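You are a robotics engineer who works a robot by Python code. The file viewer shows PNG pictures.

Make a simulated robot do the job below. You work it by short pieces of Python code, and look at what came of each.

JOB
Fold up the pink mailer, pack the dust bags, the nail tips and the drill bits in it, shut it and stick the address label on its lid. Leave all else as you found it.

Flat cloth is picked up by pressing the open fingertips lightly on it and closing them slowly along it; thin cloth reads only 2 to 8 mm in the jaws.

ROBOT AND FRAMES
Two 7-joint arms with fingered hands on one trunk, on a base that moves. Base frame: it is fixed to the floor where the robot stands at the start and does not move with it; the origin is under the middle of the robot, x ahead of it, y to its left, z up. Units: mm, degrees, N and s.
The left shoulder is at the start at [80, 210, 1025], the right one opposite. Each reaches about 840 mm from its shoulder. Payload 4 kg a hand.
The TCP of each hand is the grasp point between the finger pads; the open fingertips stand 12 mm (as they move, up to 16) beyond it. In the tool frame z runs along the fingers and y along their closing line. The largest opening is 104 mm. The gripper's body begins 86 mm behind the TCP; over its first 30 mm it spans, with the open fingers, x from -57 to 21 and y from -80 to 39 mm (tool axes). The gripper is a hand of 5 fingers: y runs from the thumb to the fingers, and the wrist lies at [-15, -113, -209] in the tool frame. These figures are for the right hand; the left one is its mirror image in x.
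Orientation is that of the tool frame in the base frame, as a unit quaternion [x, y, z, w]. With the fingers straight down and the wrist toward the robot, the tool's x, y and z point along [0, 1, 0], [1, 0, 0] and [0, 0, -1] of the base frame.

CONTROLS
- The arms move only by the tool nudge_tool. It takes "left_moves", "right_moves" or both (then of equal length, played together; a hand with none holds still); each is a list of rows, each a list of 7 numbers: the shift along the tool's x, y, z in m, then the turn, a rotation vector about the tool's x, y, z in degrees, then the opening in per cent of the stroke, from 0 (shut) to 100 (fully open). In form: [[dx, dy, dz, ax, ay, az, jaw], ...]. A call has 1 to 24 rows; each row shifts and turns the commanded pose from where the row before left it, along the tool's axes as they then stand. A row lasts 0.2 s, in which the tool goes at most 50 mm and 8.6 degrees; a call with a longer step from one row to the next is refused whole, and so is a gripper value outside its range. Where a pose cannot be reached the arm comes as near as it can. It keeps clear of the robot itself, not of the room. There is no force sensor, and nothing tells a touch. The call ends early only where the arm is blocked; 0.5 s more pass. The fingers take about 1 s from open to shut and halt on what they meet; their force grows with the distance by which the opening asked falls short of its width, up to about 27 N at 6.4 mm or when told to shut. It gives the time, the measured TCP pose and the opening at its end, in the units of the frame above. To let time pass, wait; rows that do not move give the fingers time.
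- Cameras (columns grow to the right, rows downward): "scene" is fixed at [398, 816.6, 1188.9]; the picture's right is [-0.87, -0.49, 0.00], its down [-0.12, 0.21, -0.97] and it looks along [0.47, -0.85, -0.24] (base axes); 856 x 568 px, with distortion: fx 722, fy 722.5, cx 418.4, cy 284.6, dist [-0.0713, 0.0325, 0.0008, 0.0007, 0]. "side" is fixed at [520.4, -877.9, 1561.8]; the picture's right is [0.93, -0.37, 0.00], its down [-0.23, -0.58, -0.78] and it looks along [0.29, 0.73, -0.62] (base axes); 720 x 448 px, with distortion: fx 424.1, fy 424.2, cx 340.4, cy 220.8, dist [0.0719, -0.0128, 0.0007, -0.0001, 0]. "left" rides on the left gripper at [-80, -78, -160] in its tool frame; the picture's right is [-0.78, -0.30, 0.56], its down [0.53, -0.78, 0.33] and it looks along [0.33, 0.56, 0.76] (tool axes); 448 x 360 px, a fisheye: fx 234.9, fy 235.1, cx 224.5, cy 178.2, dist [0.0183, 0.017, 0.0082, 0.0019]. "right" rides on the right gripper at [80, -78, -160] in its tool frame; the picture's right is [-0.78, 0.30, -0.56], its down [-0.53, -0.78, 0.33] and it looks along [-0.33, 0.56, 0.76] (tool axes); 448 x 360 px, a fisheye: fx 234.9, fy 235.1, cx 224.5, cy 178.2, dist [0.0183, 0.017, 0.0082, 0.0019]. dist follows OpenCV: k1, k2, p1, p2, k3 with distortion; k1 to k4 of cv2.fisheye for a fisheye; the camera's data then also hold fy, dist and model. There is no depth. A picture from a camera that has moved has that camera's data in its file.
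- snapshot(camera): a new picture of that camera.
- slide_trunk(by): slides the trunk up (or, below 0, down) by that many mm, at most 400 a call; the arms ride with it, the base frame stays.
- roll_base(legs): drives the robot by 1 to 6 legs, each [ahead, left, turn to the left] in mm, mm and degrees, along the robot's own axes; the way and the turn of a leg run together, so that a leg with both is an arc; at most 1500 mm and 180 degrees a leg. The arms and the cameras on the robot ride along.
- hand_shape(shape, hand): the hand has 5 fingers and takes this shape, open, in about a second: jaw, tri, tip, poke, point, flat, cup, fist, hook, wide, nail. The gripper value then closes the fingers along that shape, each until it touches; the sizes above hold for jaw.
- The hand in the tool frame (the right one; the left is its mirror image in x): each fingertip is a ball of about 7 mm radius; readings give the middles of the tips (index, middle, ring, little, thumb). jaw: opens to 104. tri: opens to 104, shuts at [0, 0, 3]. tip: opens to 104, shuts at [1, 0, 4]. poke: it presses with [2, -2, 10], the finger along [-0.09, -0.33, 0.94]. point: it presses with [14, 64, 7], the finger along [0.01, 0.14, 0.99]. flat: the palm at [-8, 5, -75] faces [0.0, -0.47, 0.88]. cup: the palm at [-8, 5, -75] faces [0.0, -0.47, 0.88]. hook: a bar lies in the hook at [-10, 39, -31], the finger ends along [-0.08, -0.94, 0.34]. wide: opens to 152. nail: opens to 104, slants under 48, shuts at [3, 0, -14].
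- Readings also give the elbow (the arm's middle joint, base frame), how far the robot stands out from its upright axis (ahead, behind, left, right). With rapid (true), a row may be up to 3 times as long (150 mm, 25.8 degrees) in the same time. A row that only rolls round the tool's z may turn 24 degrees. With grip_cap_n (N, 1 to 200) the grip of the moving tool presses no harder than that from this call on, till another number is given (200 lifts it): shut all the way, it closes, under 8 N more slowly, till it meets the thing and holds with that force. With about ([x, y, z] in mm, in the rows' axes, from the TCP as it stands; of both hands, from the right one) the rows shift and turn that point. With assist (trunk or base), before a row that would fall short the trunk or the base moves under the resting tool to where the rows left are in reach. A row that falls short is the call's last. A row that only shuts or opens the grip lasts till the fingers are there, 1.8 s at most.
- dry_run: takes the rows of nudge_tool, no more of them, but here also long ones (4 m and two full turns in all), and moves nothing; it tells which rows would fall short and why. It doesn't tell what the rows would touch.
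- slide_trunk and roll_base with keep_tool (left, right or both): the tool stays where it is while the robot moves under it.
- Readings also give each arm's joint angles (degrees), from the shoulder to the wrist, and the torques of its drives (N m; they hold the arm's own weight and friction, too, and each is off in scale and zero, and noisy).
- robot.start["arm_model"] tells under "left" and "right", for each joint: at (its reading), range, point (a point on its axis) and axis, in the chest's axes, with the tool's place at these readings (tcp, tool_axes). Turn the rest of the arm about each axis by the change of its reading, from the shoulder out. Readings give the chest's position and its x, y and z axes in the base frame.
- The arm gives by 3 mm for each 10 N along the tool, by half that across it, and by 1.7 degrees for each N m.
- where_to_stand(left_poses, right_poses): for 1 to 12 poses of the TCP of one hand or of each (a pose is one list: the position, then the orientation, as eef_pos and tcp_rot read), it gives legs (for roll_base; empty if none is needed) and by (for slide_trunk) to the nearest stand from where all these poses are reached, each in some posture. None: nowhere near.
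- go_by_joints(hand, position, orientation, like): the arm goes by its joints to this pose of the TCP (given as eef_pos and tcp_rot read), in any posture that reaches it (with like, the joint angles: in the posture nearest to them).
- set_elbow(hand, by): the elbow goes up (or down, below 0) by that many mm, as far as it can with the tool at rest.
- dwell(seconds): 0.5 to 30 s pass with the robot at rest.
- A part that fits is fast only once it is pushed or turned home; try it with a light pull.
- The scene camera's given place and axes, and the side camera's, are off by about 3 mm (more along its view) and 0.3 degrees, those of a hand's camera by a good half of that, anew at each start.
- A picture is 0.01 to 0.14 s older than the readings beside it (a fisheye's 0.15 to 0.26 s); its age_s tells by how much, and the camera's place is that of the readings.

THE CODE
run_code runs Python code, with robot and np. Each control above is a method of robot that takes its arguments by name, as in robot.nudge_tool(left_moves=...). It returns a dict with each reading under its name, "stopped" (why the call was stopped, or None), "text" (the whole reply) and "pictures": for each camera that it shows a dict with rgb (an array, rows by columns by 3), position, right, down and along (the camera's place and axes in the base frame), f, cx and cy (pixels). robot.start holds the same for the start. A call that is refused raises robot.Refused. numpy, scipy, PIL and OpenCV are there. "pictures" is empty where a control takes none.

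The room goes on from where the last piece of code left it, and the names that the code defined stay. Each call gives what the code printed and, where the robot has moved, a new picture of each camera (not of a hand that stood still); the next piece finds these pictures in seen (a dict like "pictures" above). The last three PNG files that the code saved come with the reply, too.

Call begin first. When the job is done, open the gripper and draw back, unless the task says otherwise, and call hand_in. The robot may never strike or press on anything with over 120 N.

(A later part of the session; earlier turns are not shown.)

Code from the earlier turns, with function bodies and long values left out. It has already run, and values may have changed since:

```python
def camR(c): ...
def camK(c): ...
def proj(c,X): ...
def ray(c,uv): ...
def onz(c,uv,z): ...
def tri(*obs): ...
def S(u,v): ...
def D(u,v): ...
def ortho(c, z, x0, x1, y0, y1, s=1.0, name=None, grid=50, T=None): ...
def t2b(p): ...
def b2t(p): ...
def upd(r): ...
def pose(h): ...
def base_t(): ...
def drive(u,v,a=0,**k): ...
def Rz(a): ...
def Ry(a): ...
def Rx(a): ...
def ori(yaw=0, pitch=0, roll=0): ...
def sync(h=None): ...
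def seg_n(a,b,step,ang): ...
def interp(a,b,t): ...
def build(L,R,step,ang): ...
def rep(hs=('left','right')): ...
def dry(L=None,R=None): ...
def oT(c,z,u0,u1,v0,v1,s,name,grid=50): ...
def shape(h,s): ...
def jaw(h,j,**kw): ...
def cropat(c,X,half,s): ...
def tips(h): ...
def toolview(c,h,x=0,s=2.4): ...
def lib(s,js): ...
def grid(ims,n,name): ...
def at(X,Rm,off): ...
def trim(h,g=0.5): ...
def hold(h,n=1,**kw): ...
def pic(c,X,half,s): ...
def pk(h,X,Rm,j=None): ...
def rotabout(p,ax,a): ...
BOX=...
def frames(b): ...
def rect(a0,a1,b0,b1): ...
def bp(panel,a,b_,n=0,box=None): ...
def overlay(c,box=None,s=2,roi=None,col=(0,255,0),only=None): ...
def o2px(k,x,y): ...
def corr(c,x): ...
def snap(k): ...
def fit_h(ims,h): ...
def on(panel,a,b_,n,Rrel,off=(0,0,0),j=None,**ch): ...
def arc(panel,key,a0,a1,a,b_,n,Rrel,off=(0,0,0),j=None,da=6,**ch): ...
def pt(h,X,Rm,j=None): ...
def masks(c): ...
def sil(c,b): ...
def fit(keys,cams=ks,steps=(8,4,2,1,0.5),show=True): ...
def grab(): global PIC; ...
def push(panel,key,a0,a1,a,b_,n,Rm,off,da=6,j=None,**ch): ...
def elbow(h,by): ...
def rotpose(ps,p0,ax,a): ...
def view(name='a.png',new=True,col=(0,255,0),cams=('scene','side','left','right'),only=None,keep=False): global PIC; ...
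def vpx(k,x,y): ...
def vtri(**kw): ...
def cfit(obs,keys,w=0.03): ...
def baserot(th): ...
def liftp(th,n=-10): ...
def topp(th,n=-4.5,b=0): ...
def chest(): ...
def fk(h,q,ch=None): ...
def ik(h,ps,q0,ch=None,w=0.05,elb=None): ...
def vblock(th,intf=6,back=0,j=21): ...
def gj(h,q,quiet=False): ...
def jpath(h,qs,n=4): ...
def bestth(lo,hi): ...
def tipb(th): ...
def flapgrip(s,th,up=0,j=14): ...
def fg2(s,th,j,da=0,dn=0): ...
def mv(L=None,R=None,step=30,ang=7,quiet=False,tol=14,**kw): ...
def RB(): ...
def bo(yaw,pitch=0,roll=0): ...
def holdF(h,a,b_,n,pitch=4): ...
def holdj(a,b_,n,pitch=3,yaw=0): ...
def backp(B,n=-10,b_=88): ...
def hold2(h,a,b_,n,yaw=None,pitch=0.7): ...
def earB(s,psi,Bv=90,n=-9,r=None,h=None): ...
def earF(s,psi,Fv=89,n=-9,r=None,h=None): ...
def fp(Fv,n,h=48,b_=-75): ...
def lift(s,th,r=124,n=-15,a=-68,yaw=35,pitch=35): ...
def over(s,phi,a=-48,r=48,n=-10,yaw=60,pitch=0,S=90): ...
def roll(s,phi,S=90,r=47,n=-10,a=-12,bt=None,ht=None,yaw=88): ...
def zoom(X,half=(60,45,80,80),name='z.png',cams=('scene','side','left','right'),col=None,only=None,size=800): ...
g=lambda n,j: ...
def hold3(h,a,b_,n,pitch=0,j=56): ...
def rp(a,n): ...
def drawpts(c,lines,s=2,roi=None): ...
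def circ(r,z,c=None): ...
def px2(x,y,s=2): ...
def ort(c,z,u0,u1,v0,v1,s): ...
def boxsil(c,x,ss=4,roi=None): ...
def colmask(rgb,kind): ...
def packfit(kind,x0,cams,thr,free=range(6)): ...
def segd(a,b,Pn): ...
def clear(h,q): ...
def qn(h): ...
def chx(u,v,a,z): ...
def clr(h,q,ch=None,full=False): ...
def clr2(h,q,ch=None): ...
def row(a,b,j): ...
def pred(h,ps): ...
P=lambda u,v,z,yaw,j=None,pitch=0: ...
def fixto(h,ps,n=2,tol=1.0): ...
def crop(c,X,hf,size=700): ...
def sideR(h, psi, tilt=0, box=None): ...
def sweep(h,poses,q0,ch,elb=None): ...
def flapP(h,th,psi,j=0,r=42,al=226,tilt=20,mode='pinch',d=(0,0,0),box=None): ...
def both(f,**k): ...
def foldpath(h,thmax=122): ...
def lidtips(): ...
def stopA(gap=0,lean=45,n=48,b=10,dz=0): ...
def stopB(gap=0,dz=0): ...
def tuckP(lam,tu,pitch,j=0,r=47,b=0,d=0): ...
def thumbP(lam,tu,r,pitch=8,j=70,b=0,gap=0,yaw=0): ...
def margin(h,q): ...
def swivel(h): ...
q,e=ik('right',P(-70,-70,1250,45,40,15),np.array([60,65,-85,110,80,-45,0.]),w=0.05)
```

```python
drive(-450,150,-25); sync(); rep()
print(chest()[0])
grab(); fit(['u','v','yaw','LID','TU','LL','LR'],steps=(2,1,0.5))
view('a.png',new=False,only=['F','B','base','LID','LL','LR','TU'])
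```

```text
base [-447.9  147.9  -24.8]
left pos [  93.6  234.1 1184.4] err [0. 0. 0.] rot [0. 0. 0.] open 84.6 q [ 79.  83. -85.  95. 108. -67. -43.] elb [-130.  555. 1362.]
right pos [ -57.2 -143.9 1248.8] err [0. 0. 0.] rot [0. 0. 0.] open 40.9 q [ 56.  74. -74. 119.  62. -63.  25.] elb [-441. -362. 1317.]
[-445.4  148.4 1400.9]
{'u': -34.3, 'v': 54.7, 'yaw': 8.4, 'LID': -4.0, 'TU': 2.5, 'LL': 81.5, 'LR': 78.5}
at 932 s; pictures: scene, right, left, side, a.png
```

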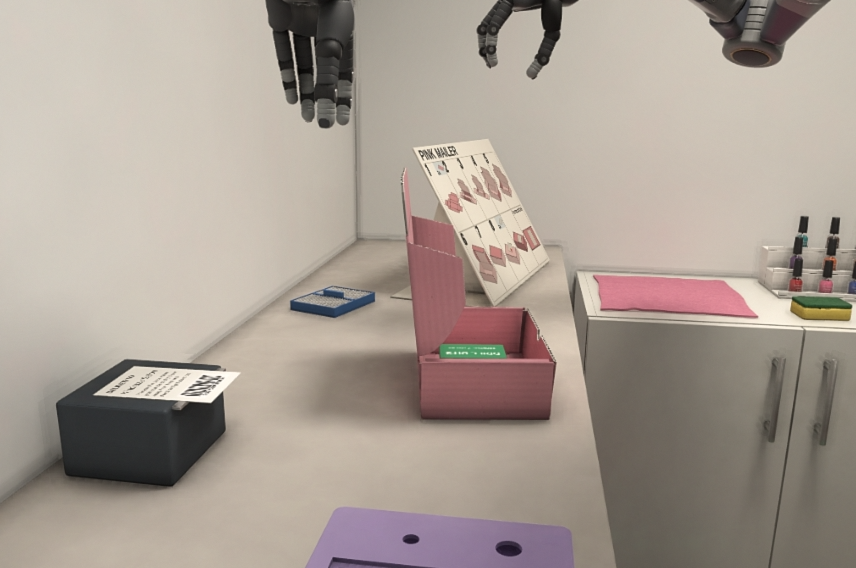

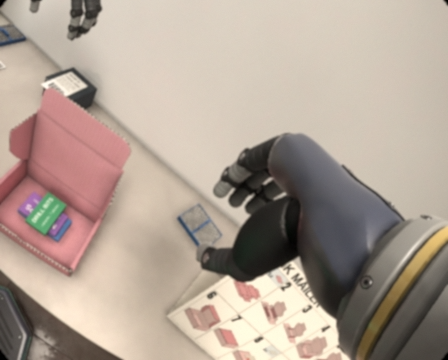

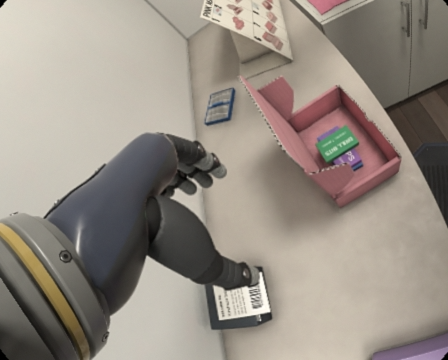

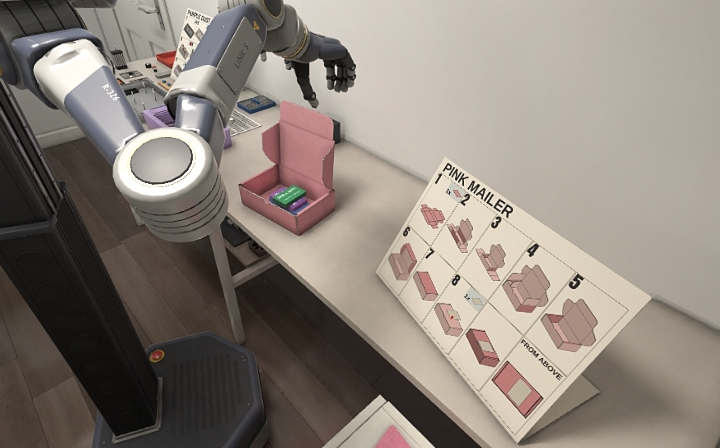

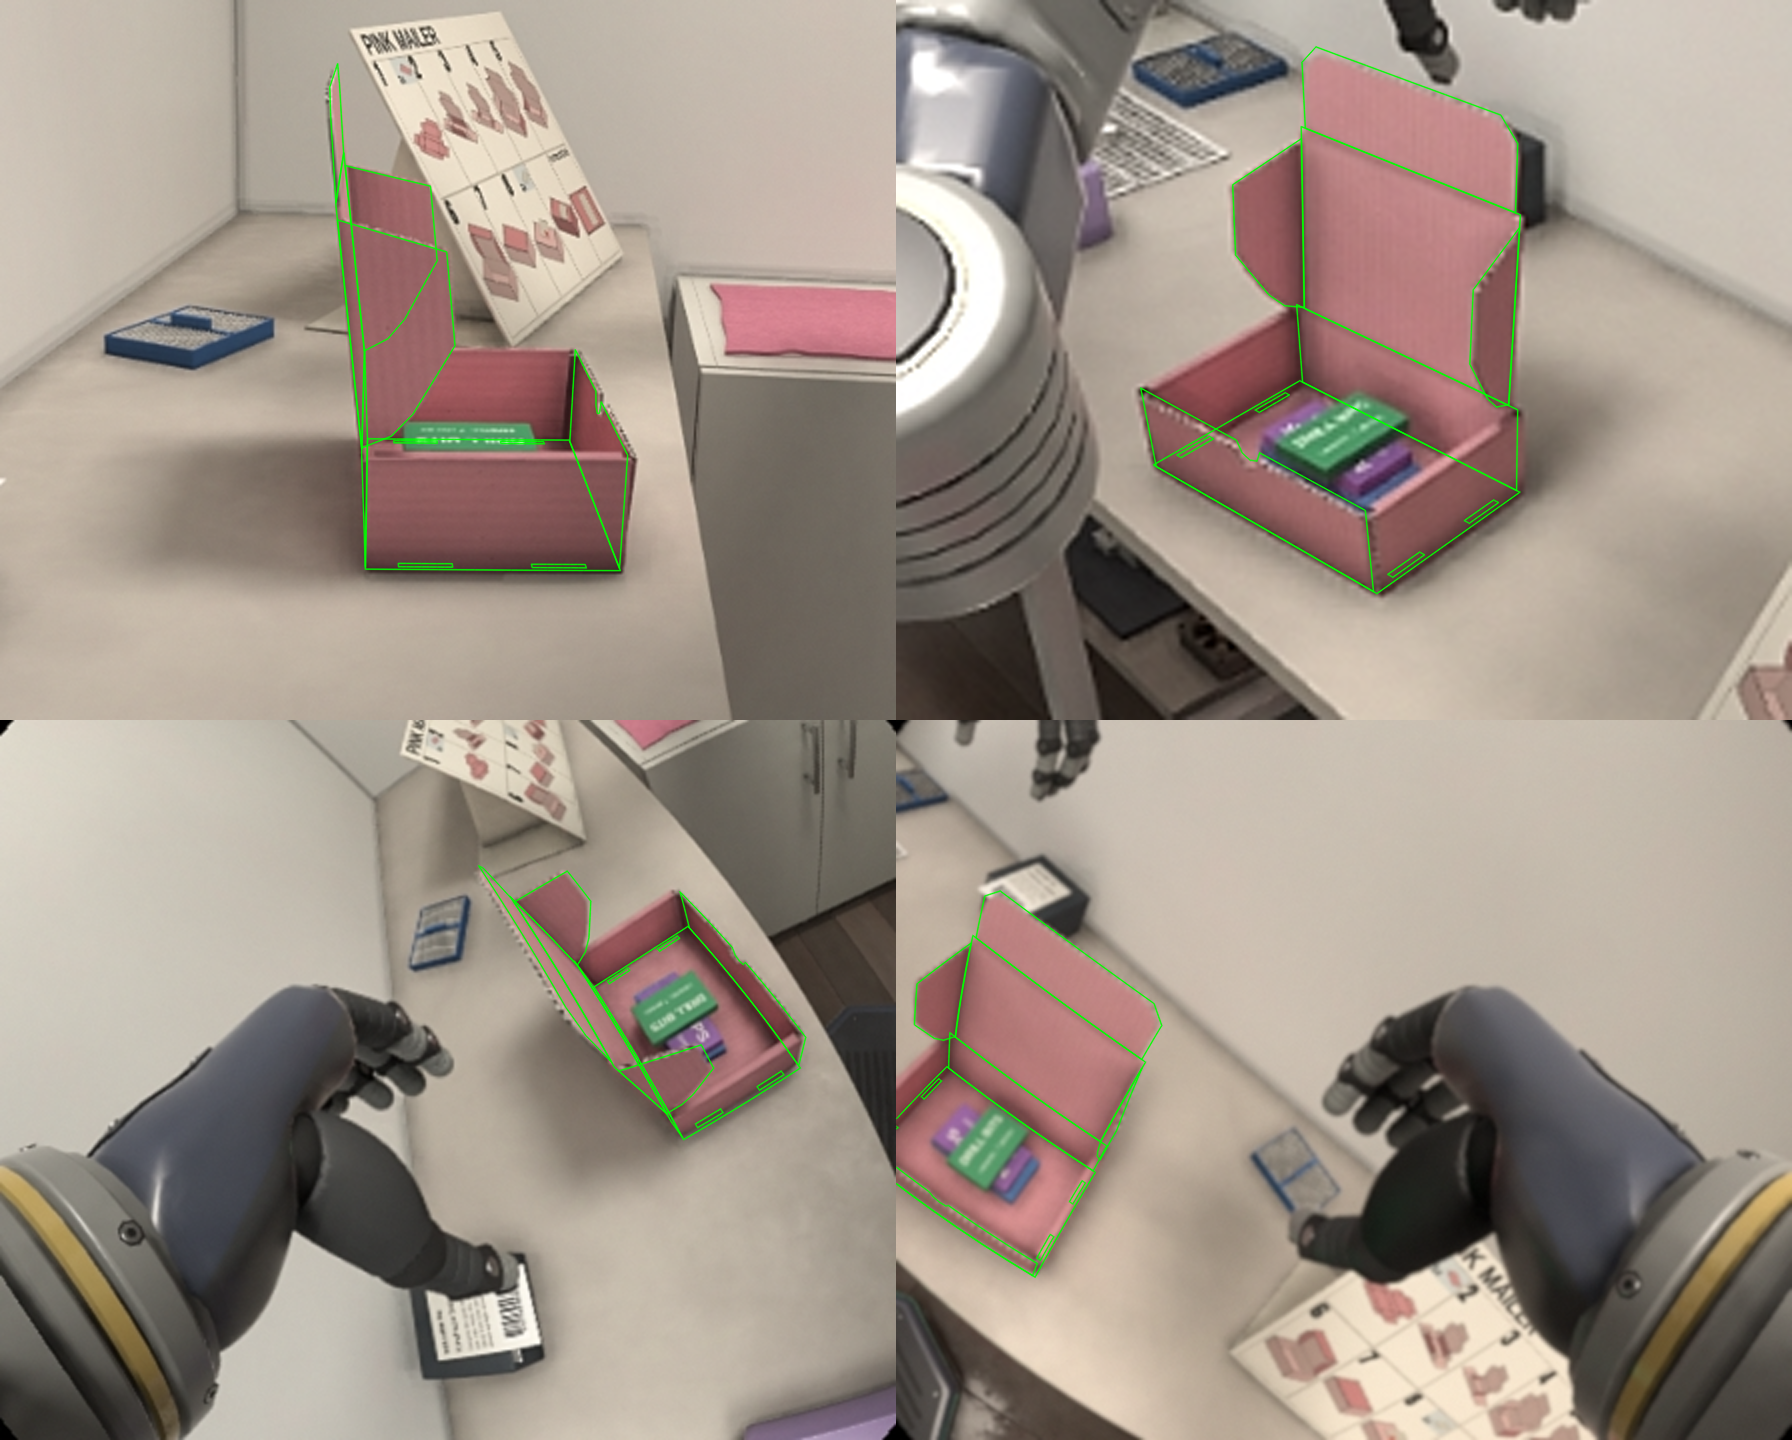

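```python
upd(robot.slide_trunk(by=-115)); sync()
Lp=[(stopA(35,dz=110)[0]+[0,70,0],stopA(35,lean=25)[1],100),stopA(22,dz=40),stopA(12)]
S1=[(3,12,36),(2,25,43),(1,40,50),(0,60,57),(-1,80,62),(-3,101,66)]
Rp=[(tuckP(-4,3,18)[0]+[-40,-40,70],bo(15,18),40),tuckP(-4,3,18,40,d=40)]
dry(L=Lp+[stopA(0)])
dry(R=Rp+[tuckP(-4,3,18,40)]+[tuckP(*s) for s in S1])
q=qn('left'); a=pose('left')
for b_ in Lp:
    for t in(.5,1):
        q,e=ik('left',interp(a,b_[:2],t),q,w=0.05); p,Rm,J=fk('left',q); print(q.round(),round(e),'tcp',p.round(),'cam',(p+Rm@[-80,-78,-160]).round(),'wr',J[5].round(),'elb',J[3].round())
    a=b_[:2]
```

```text
every row is in reach
left fingertips at the last pose, as now bent (base frame): [[823.0, 58.0, 913.0], [834.0, 65.0, 901.0], [846.0, 72.0, 892.0], [865.0, 82.0, 892.0], [777.0, 145.0, 910.0]]
every row is in reach
right fingertips at the last pose, as now bent (base frame): [[774.0, 85.0, 1087.0], [782.0, 70.0, 1087.0], [787.0, 53.0, 1089.0], [786.0, 35.0, 1095.0], [756.0, 68.0, 1035.0]]
[ 69.  80. -87.  85. 113. -70. -40.] 0 tcp [  88.  192. 1045.] cam [  31.  261. 1219.] wr [ 126.  315. 1246.] elb [ -90.  524. 1233.]
[ 59.  76. -88.  73. 118. -74. -39.] 0 tcp [  83.  152. 1021.] cam [  63.  227. 1200.] wr [ 161.  283. 1205.] elb [ -61.  486. 1211.]
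[ 50.  70. -88.  61. 121. -77. -40.] 0 tcp [ 76. 116. 986.] cam [  87.  197. 1163.] wr [ 185.  252. 1149.] elb [ -43.  445. 1185.]
[ 39.  65. -87.  45. 126. -82. -43.] 0 tcp [ 70.  80. 951.] cam [ 111.  167. 1121.] wr [ 205.  221. 1089.] elb [ -31.  393. 1159.]
[ 39.  63. -87.  44. 126. -81. -46.] 0 tcp [ 65.  79. 931.] cam [ 106.  166. 1101.] wr [ 200.  220. 1069.] elb [ -35.  389. 1150.]
[ 38.  61. -87.  42. 125. -80. -48.] 0 tcp [ 60.  78. 911.] cam [ 101.  166. 1081.] wr [ 195.  219. 1049.] elb [ -38.  385. 1142.]
at 934 s; pictures: scene, right, left, side
```

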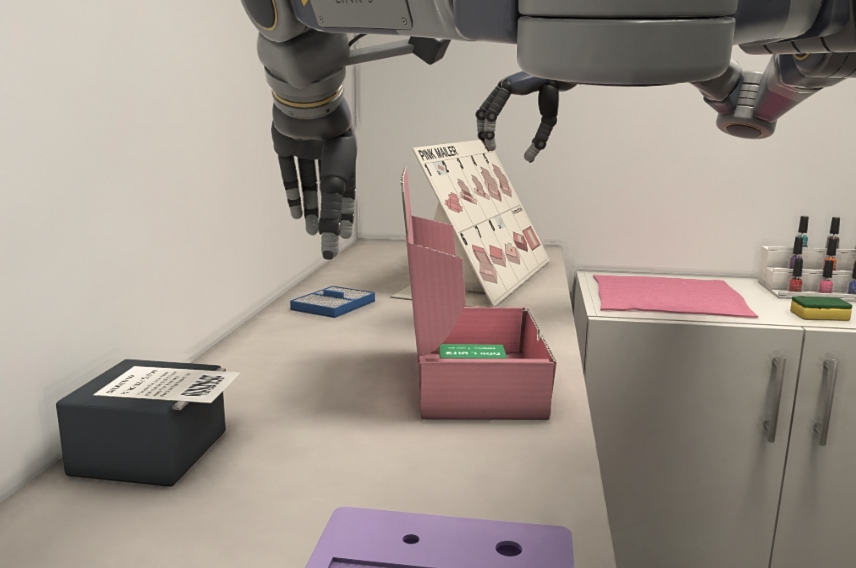

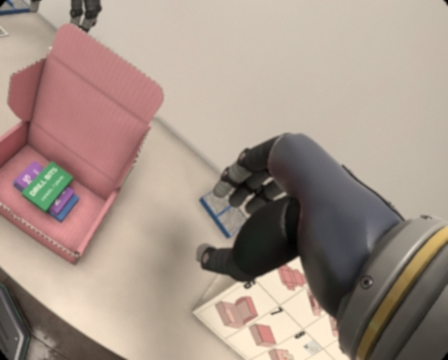

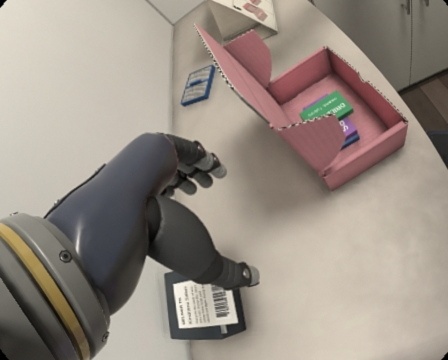

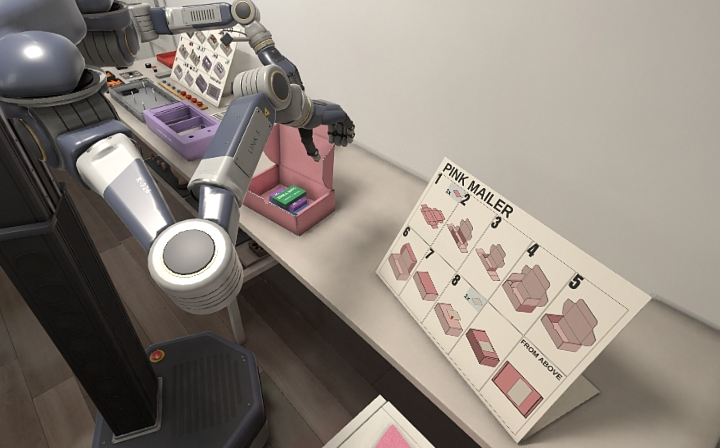

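```python
mv(L=Lp,step=20,ang=6)
mv(R=Rp,step=25,ang=6)
def boxtips(h): return ((tips(h)-bp('base',0,0,0))@RB()).round(1).tolist()
print(boxtips('left')); print(boxtips('right'))
view('a.png',only=['F','B','base','LID','LL','LR','TU'])
```

```text
left pos [ 60.9  78.1 911.9] err [ 0.7 -0.2  0.6] rot [ 0.1 -0.2  0. ] open 102.2 q [ 40.  61. -88.  44. 125. -79. -47.] elb [ -38.  389. 1141.]
right pos [  42.1   67.6 1154.2] err [-0.5  1.7  0.8] rot [-0.   0.  -0.1] open 40.9 q [  7.  84. -78. 101.  39. -74.  61.] elb [-223. -249. 1252.]
[[92.8, -50.3, 50.1], [104.9, -49.2, 37.9], [119.1, -49.3, 29.7], [144.0, -45.9, 31.2], [93.4, 69.8, 47.1]]
[[106.2, 7.4, 295.6], [105.1, -9.3, 295.7], [104.0, -26.7, 299.3], [101.9, -41.0, 311.2], [50.8, 1.7, 278.9]]
at 940 s; pictures: scene, right, left, side, a.png
```

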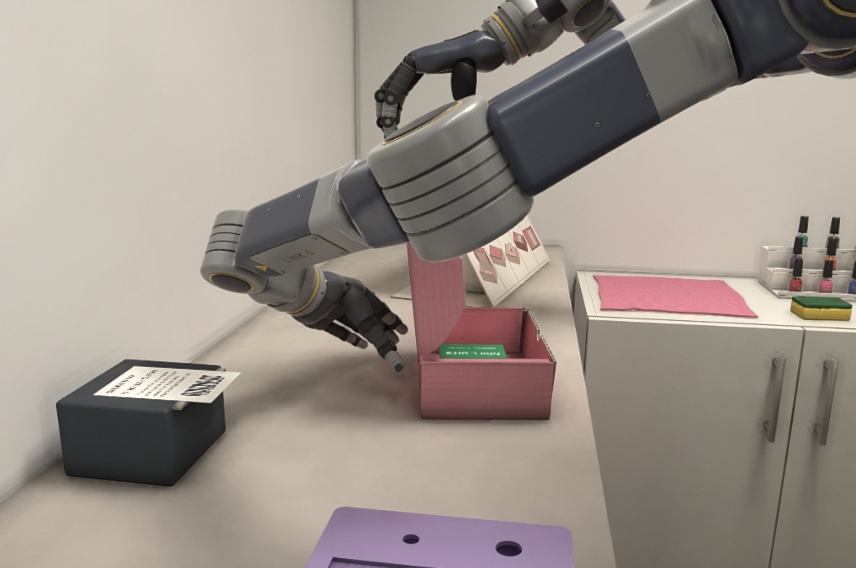

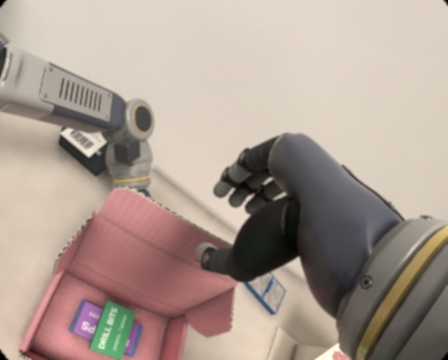

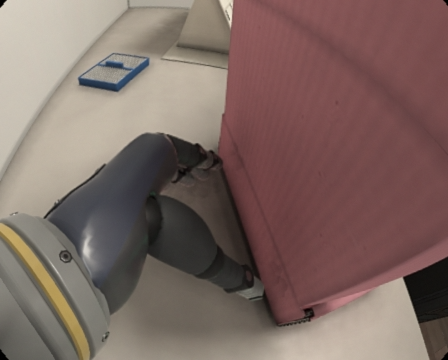

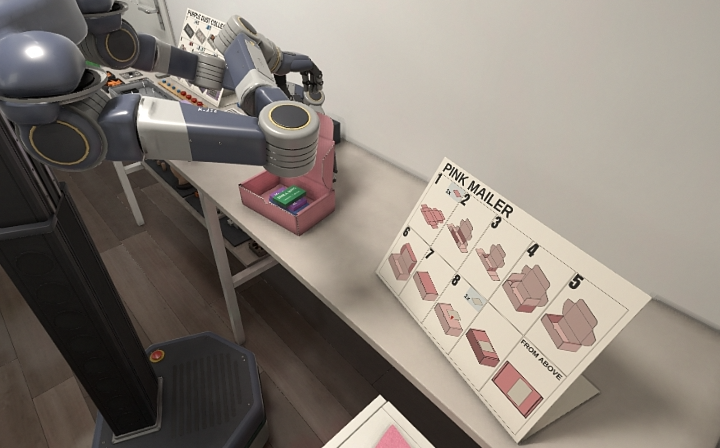

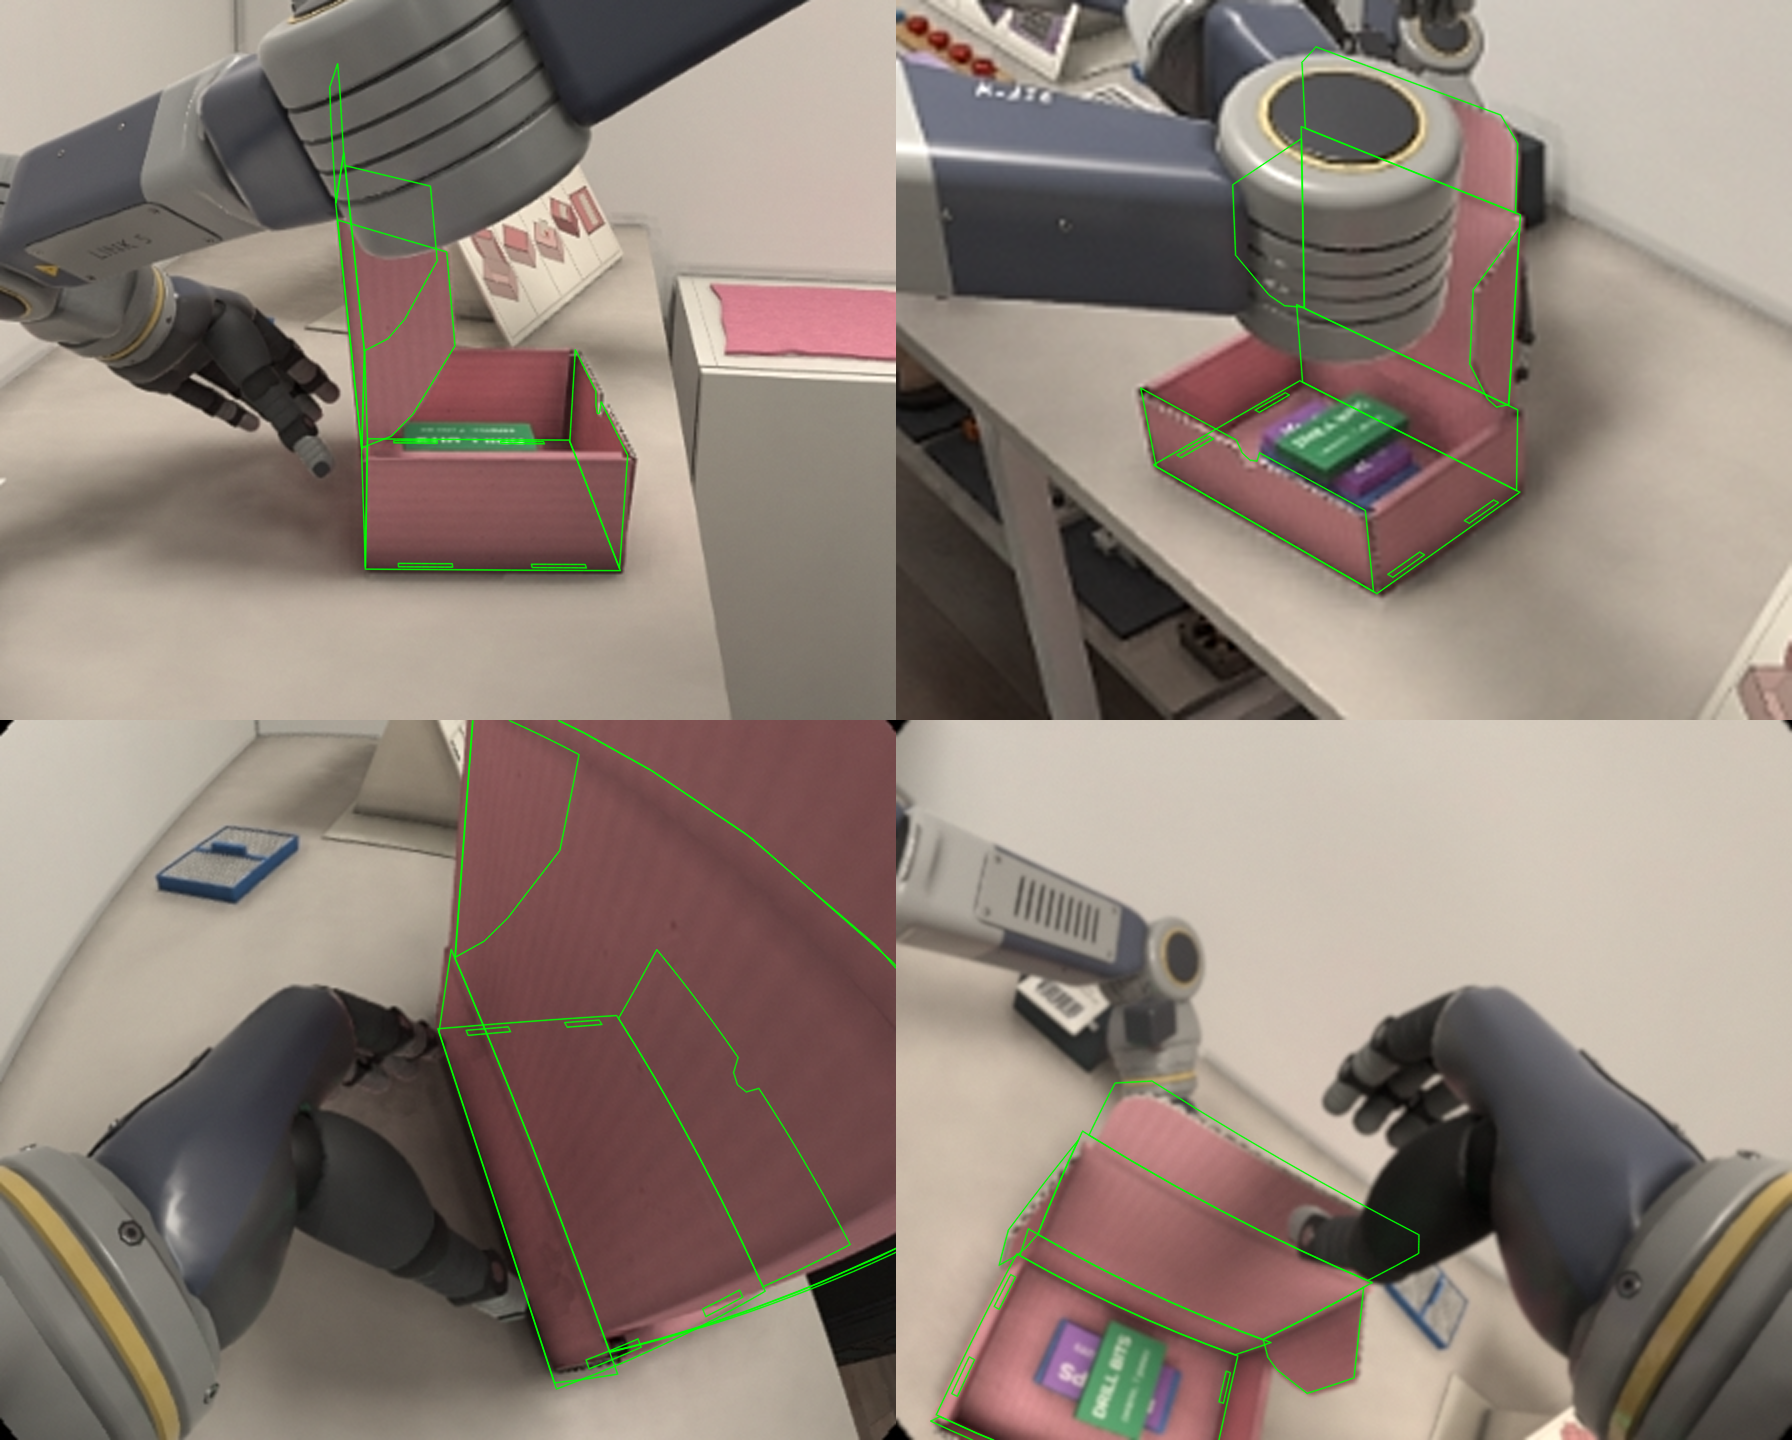

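```python
Bsave=dict(BOX)
BOX['z']=862.35
fit(['u','v','yaw','LID','TU','LL','LR'],cams=('scene','left','right'),steps=(2,1,0.5))
zoom(bp('TU',290,30),half=(100,60,110,90),col=(0,255,0),only=['F','B','base','LID','LL','LR','TU'])
```

```text
{'u': -33.1, 'v': 49.9, 'yaw': 8.7, 'LID': -4.0, 'TU': 8.0, 'LL': 80.5, 'LR': 80.5}
at 940 s; pictures: z.png
```

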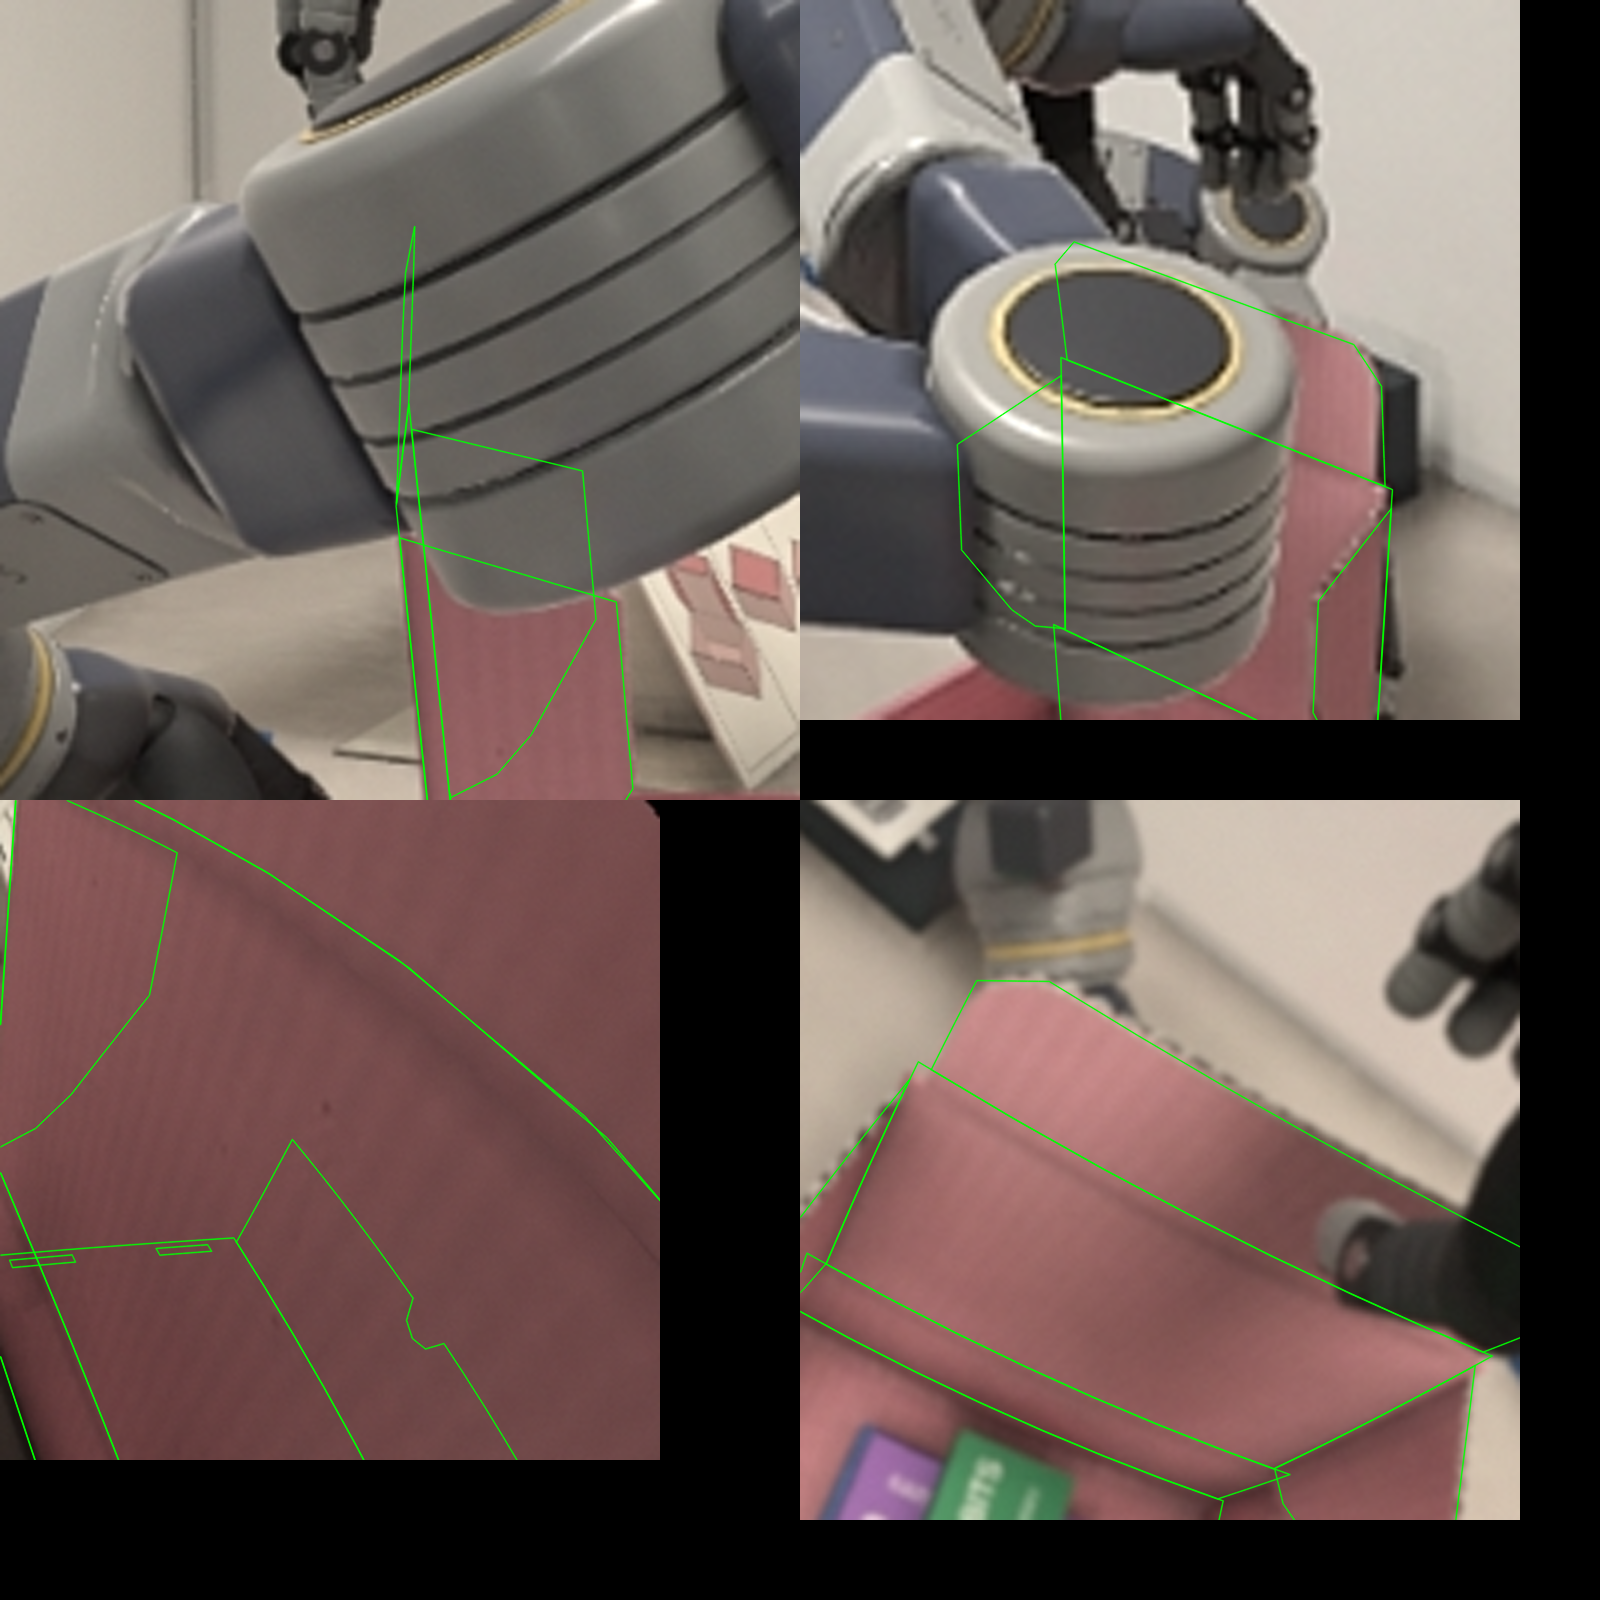

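```python
BOX.update(u=-34.3,v=54,yaw=8.4,TU=3,LL=82,LR=81)
def tuckP(lam,tu,pitch,j=0,r=45,b=4,d=0):
    bx=dict(BOX,LID=lam,TU=tu); Rm=bo(0,pitch)
    return (at(bp('TU',272.5+r,b,0,bx),Rm,[0,-0.5,3.4+d]),Rm,j)
def thumbP(lam,tu,r,pitch=8,j=70,b=6,gap=0,yaw=0):
    bx=dict(BOX,LID=lam,TU=tu); Rm=bo(yaw,pitch)
    return (at(bp('TU',272.5+r,b,-1.35-7-gap,bx),Rm,[0,-8-0.52*j,2.5]),Rm,j)
mv(L=stopA(-1,n=50),step=5)
mv(R=[tuckP(-4,3,14,40,d=20),tuckP(-4,3,14,35),tuckP(-3.5,4,14,15)],step=8)
mv(R=(None,None,0),grip_cap_n=15)
print(boxtips('left')); print(boxtips('right'))
view('a.png',only=['F','B','base','LID','LL','LR','TU'])
```

```text
left pos [ 47.1  76.  912. ] err [-0.2  0.2  0. ] rot [-0.1 -0.3 -0.1] open 102.2 q [ 42.  61. -90.  49. 125. -77. -45.] elb [ -43.  401. 1141.]
right pos [  51.3   72.5 1112. ] err [ 0.6  1.9 -0.3] rot [-0.1  0.  -0.2] open 22.9 q [  5.  80. -80.  96.  38. -72.  59.] elb [-218. -238. 1233.]
right pos [  51.5   72.2 1111.8] err [ 0.8  1.6 -0.5] rot [-0.3  0.   0. ] open 2.5 q [  5.  80. -80.  96.  38. -72.  59.] elb [-218. -238. 1233.]
[[79.3, -49.8, 51.4], [91.4, -48.8, 39.2], [105.6, -48.9, 31.0], [130.4, -45.6, 32.5], [80.1, 70.3, 48.1]]
[[92.9, 11.4, 247.7], [94.0, -6.0, 247.4], [93.2, -22.6, 249.8], [88.4, -36.7, 262.0], [79.5, 5.4, 245.2]]
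at 945 s; pictures: scene, right, left, side, a.png
```

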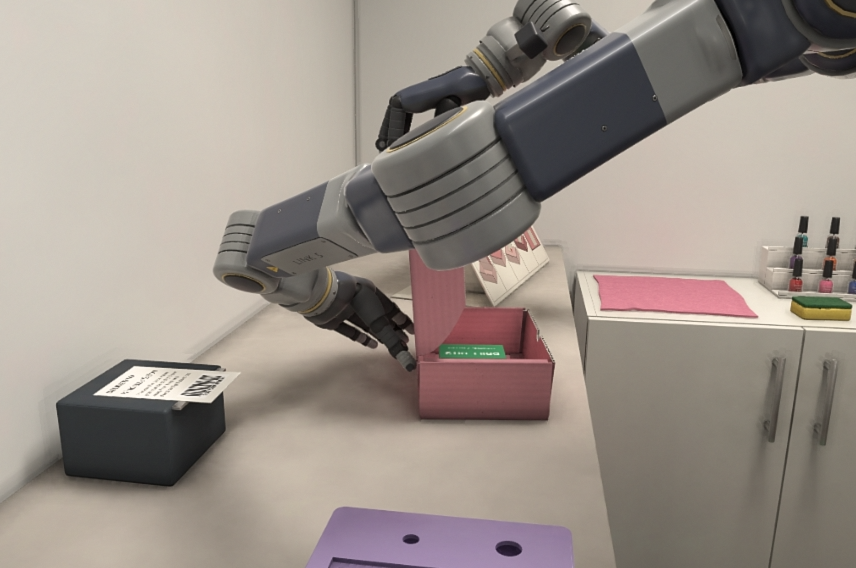

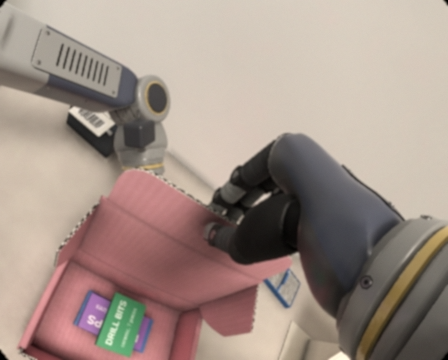

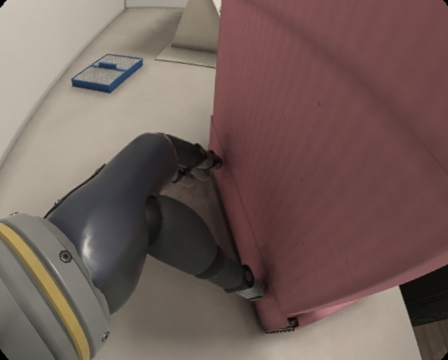

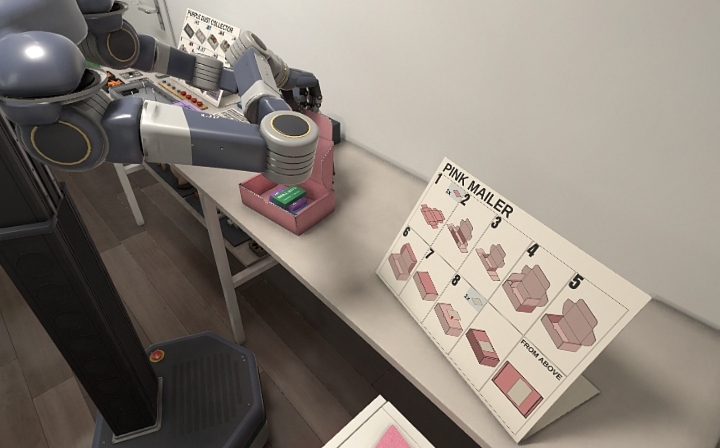

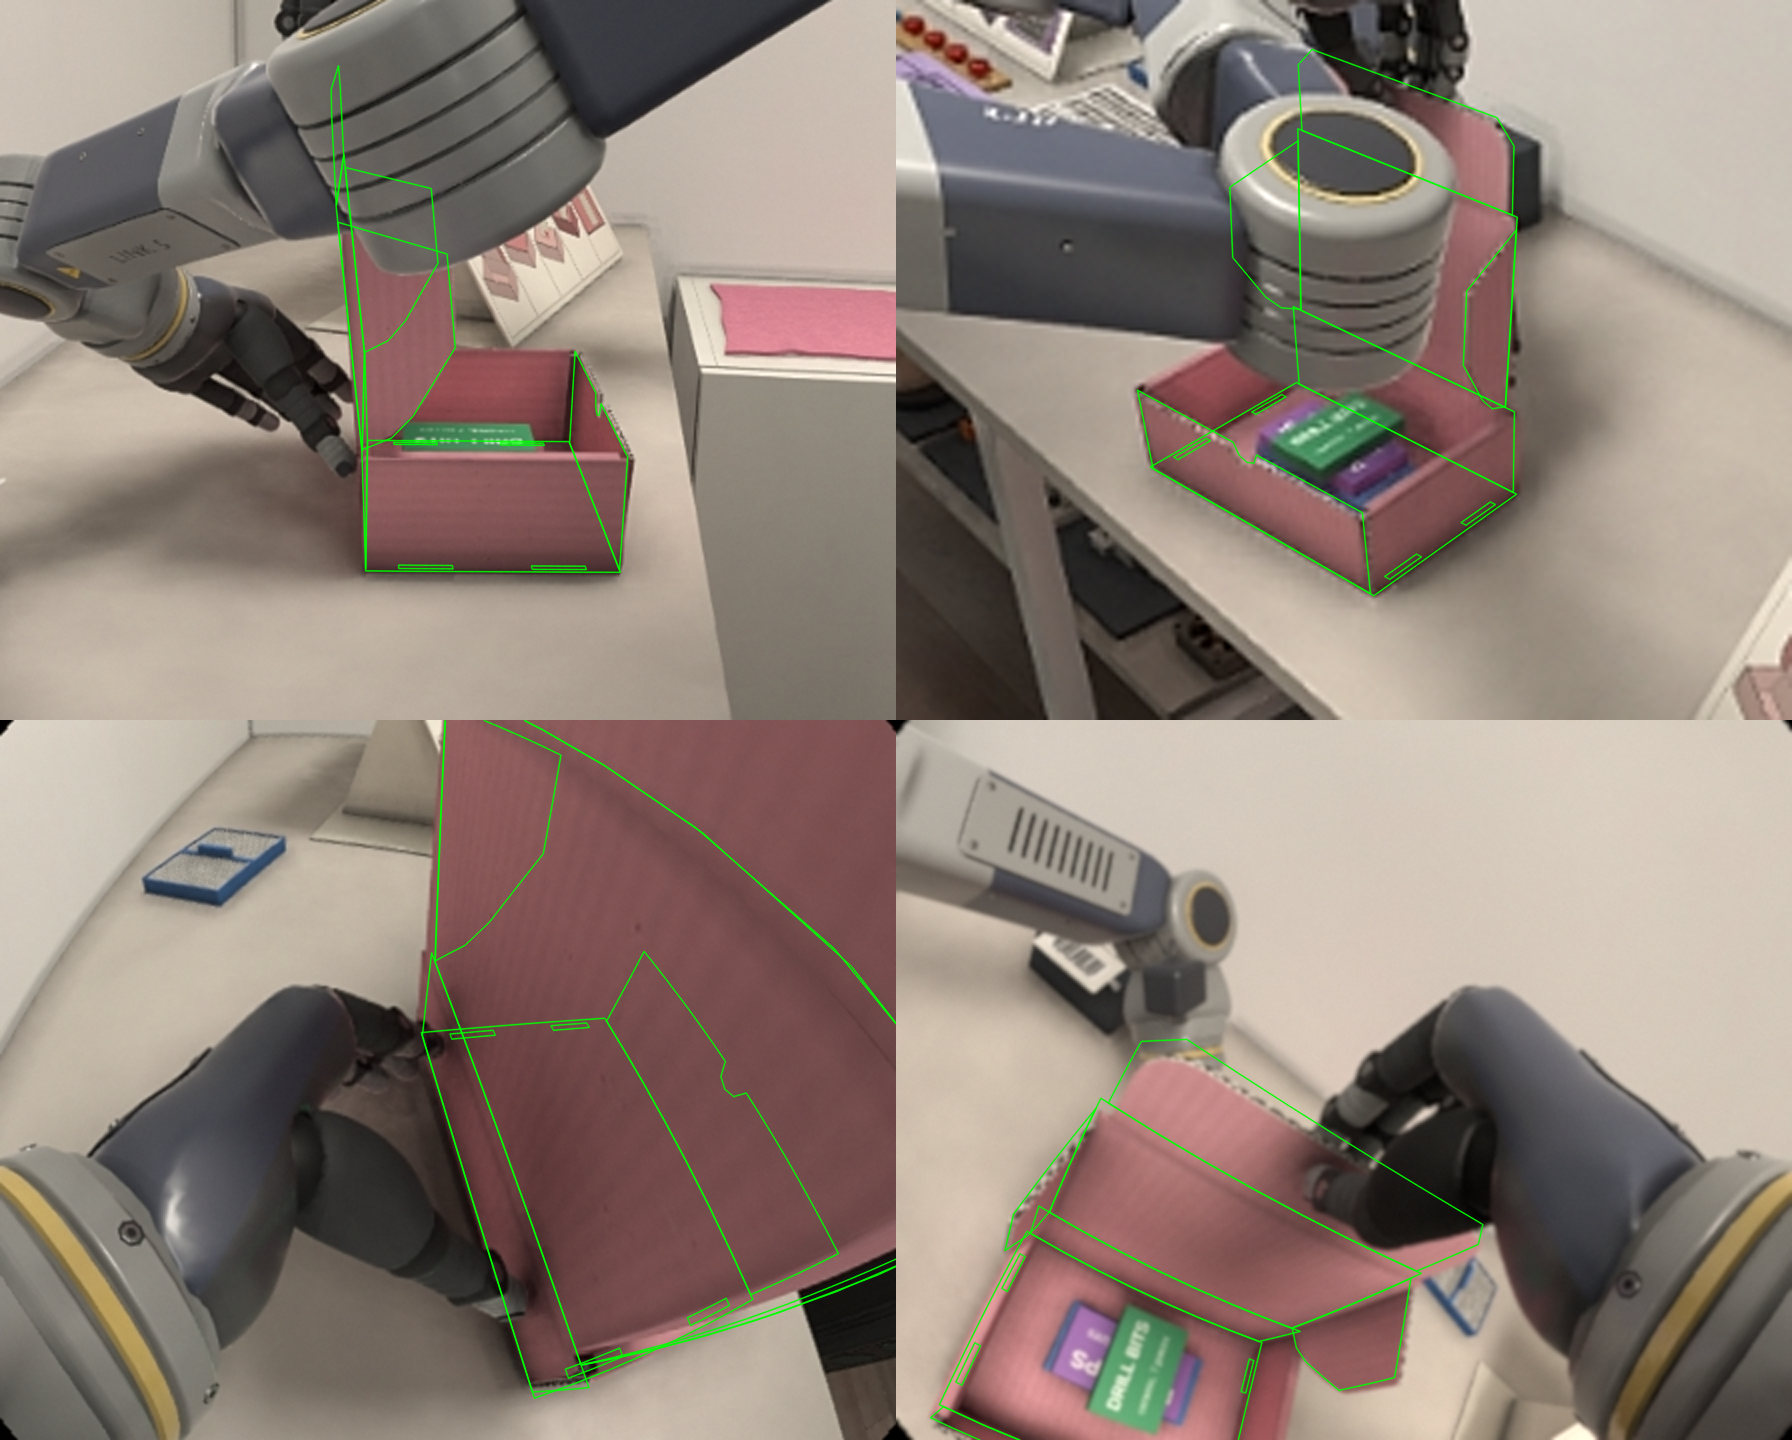

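```python
mv(R=[tuckP(*s) for s in [(3,12,34),(2,25,43),(1,38,50),(0,50,54)]],step=6,ang=3)
BOX.update(LID=0,TU=50)
print(boxtips('left')); print(boxtips('right'))
view('a.png',only=['F','B','base','LID','LL','LR','TU'])
```

```text
right pos [   3.    65.8 1102.5] err [-3.1  1.8  5.6] rot [-0.6 -0.7 -0. ] open 0.5 q [  22.   55. -107.  114.  -40.  -63.   90.] elb [-311. -272. 1118.]
[[78.6, -50.0, 51.9], [90.7, -49.0, 39.7], [104.9, -49.1, 31.5], [129.7, -45.8, 33.0], [83.6, 73.5, 50.1]]
[[45.4, 13.2, 243.2], [45.4, -4.4, 242.3], [42.2, -21.6, 245.9], [31.2, -35.8, 250.8], [36.4, 6.5, 233.1]]
at 949 s; pictures: scene, right, side, a.png
```

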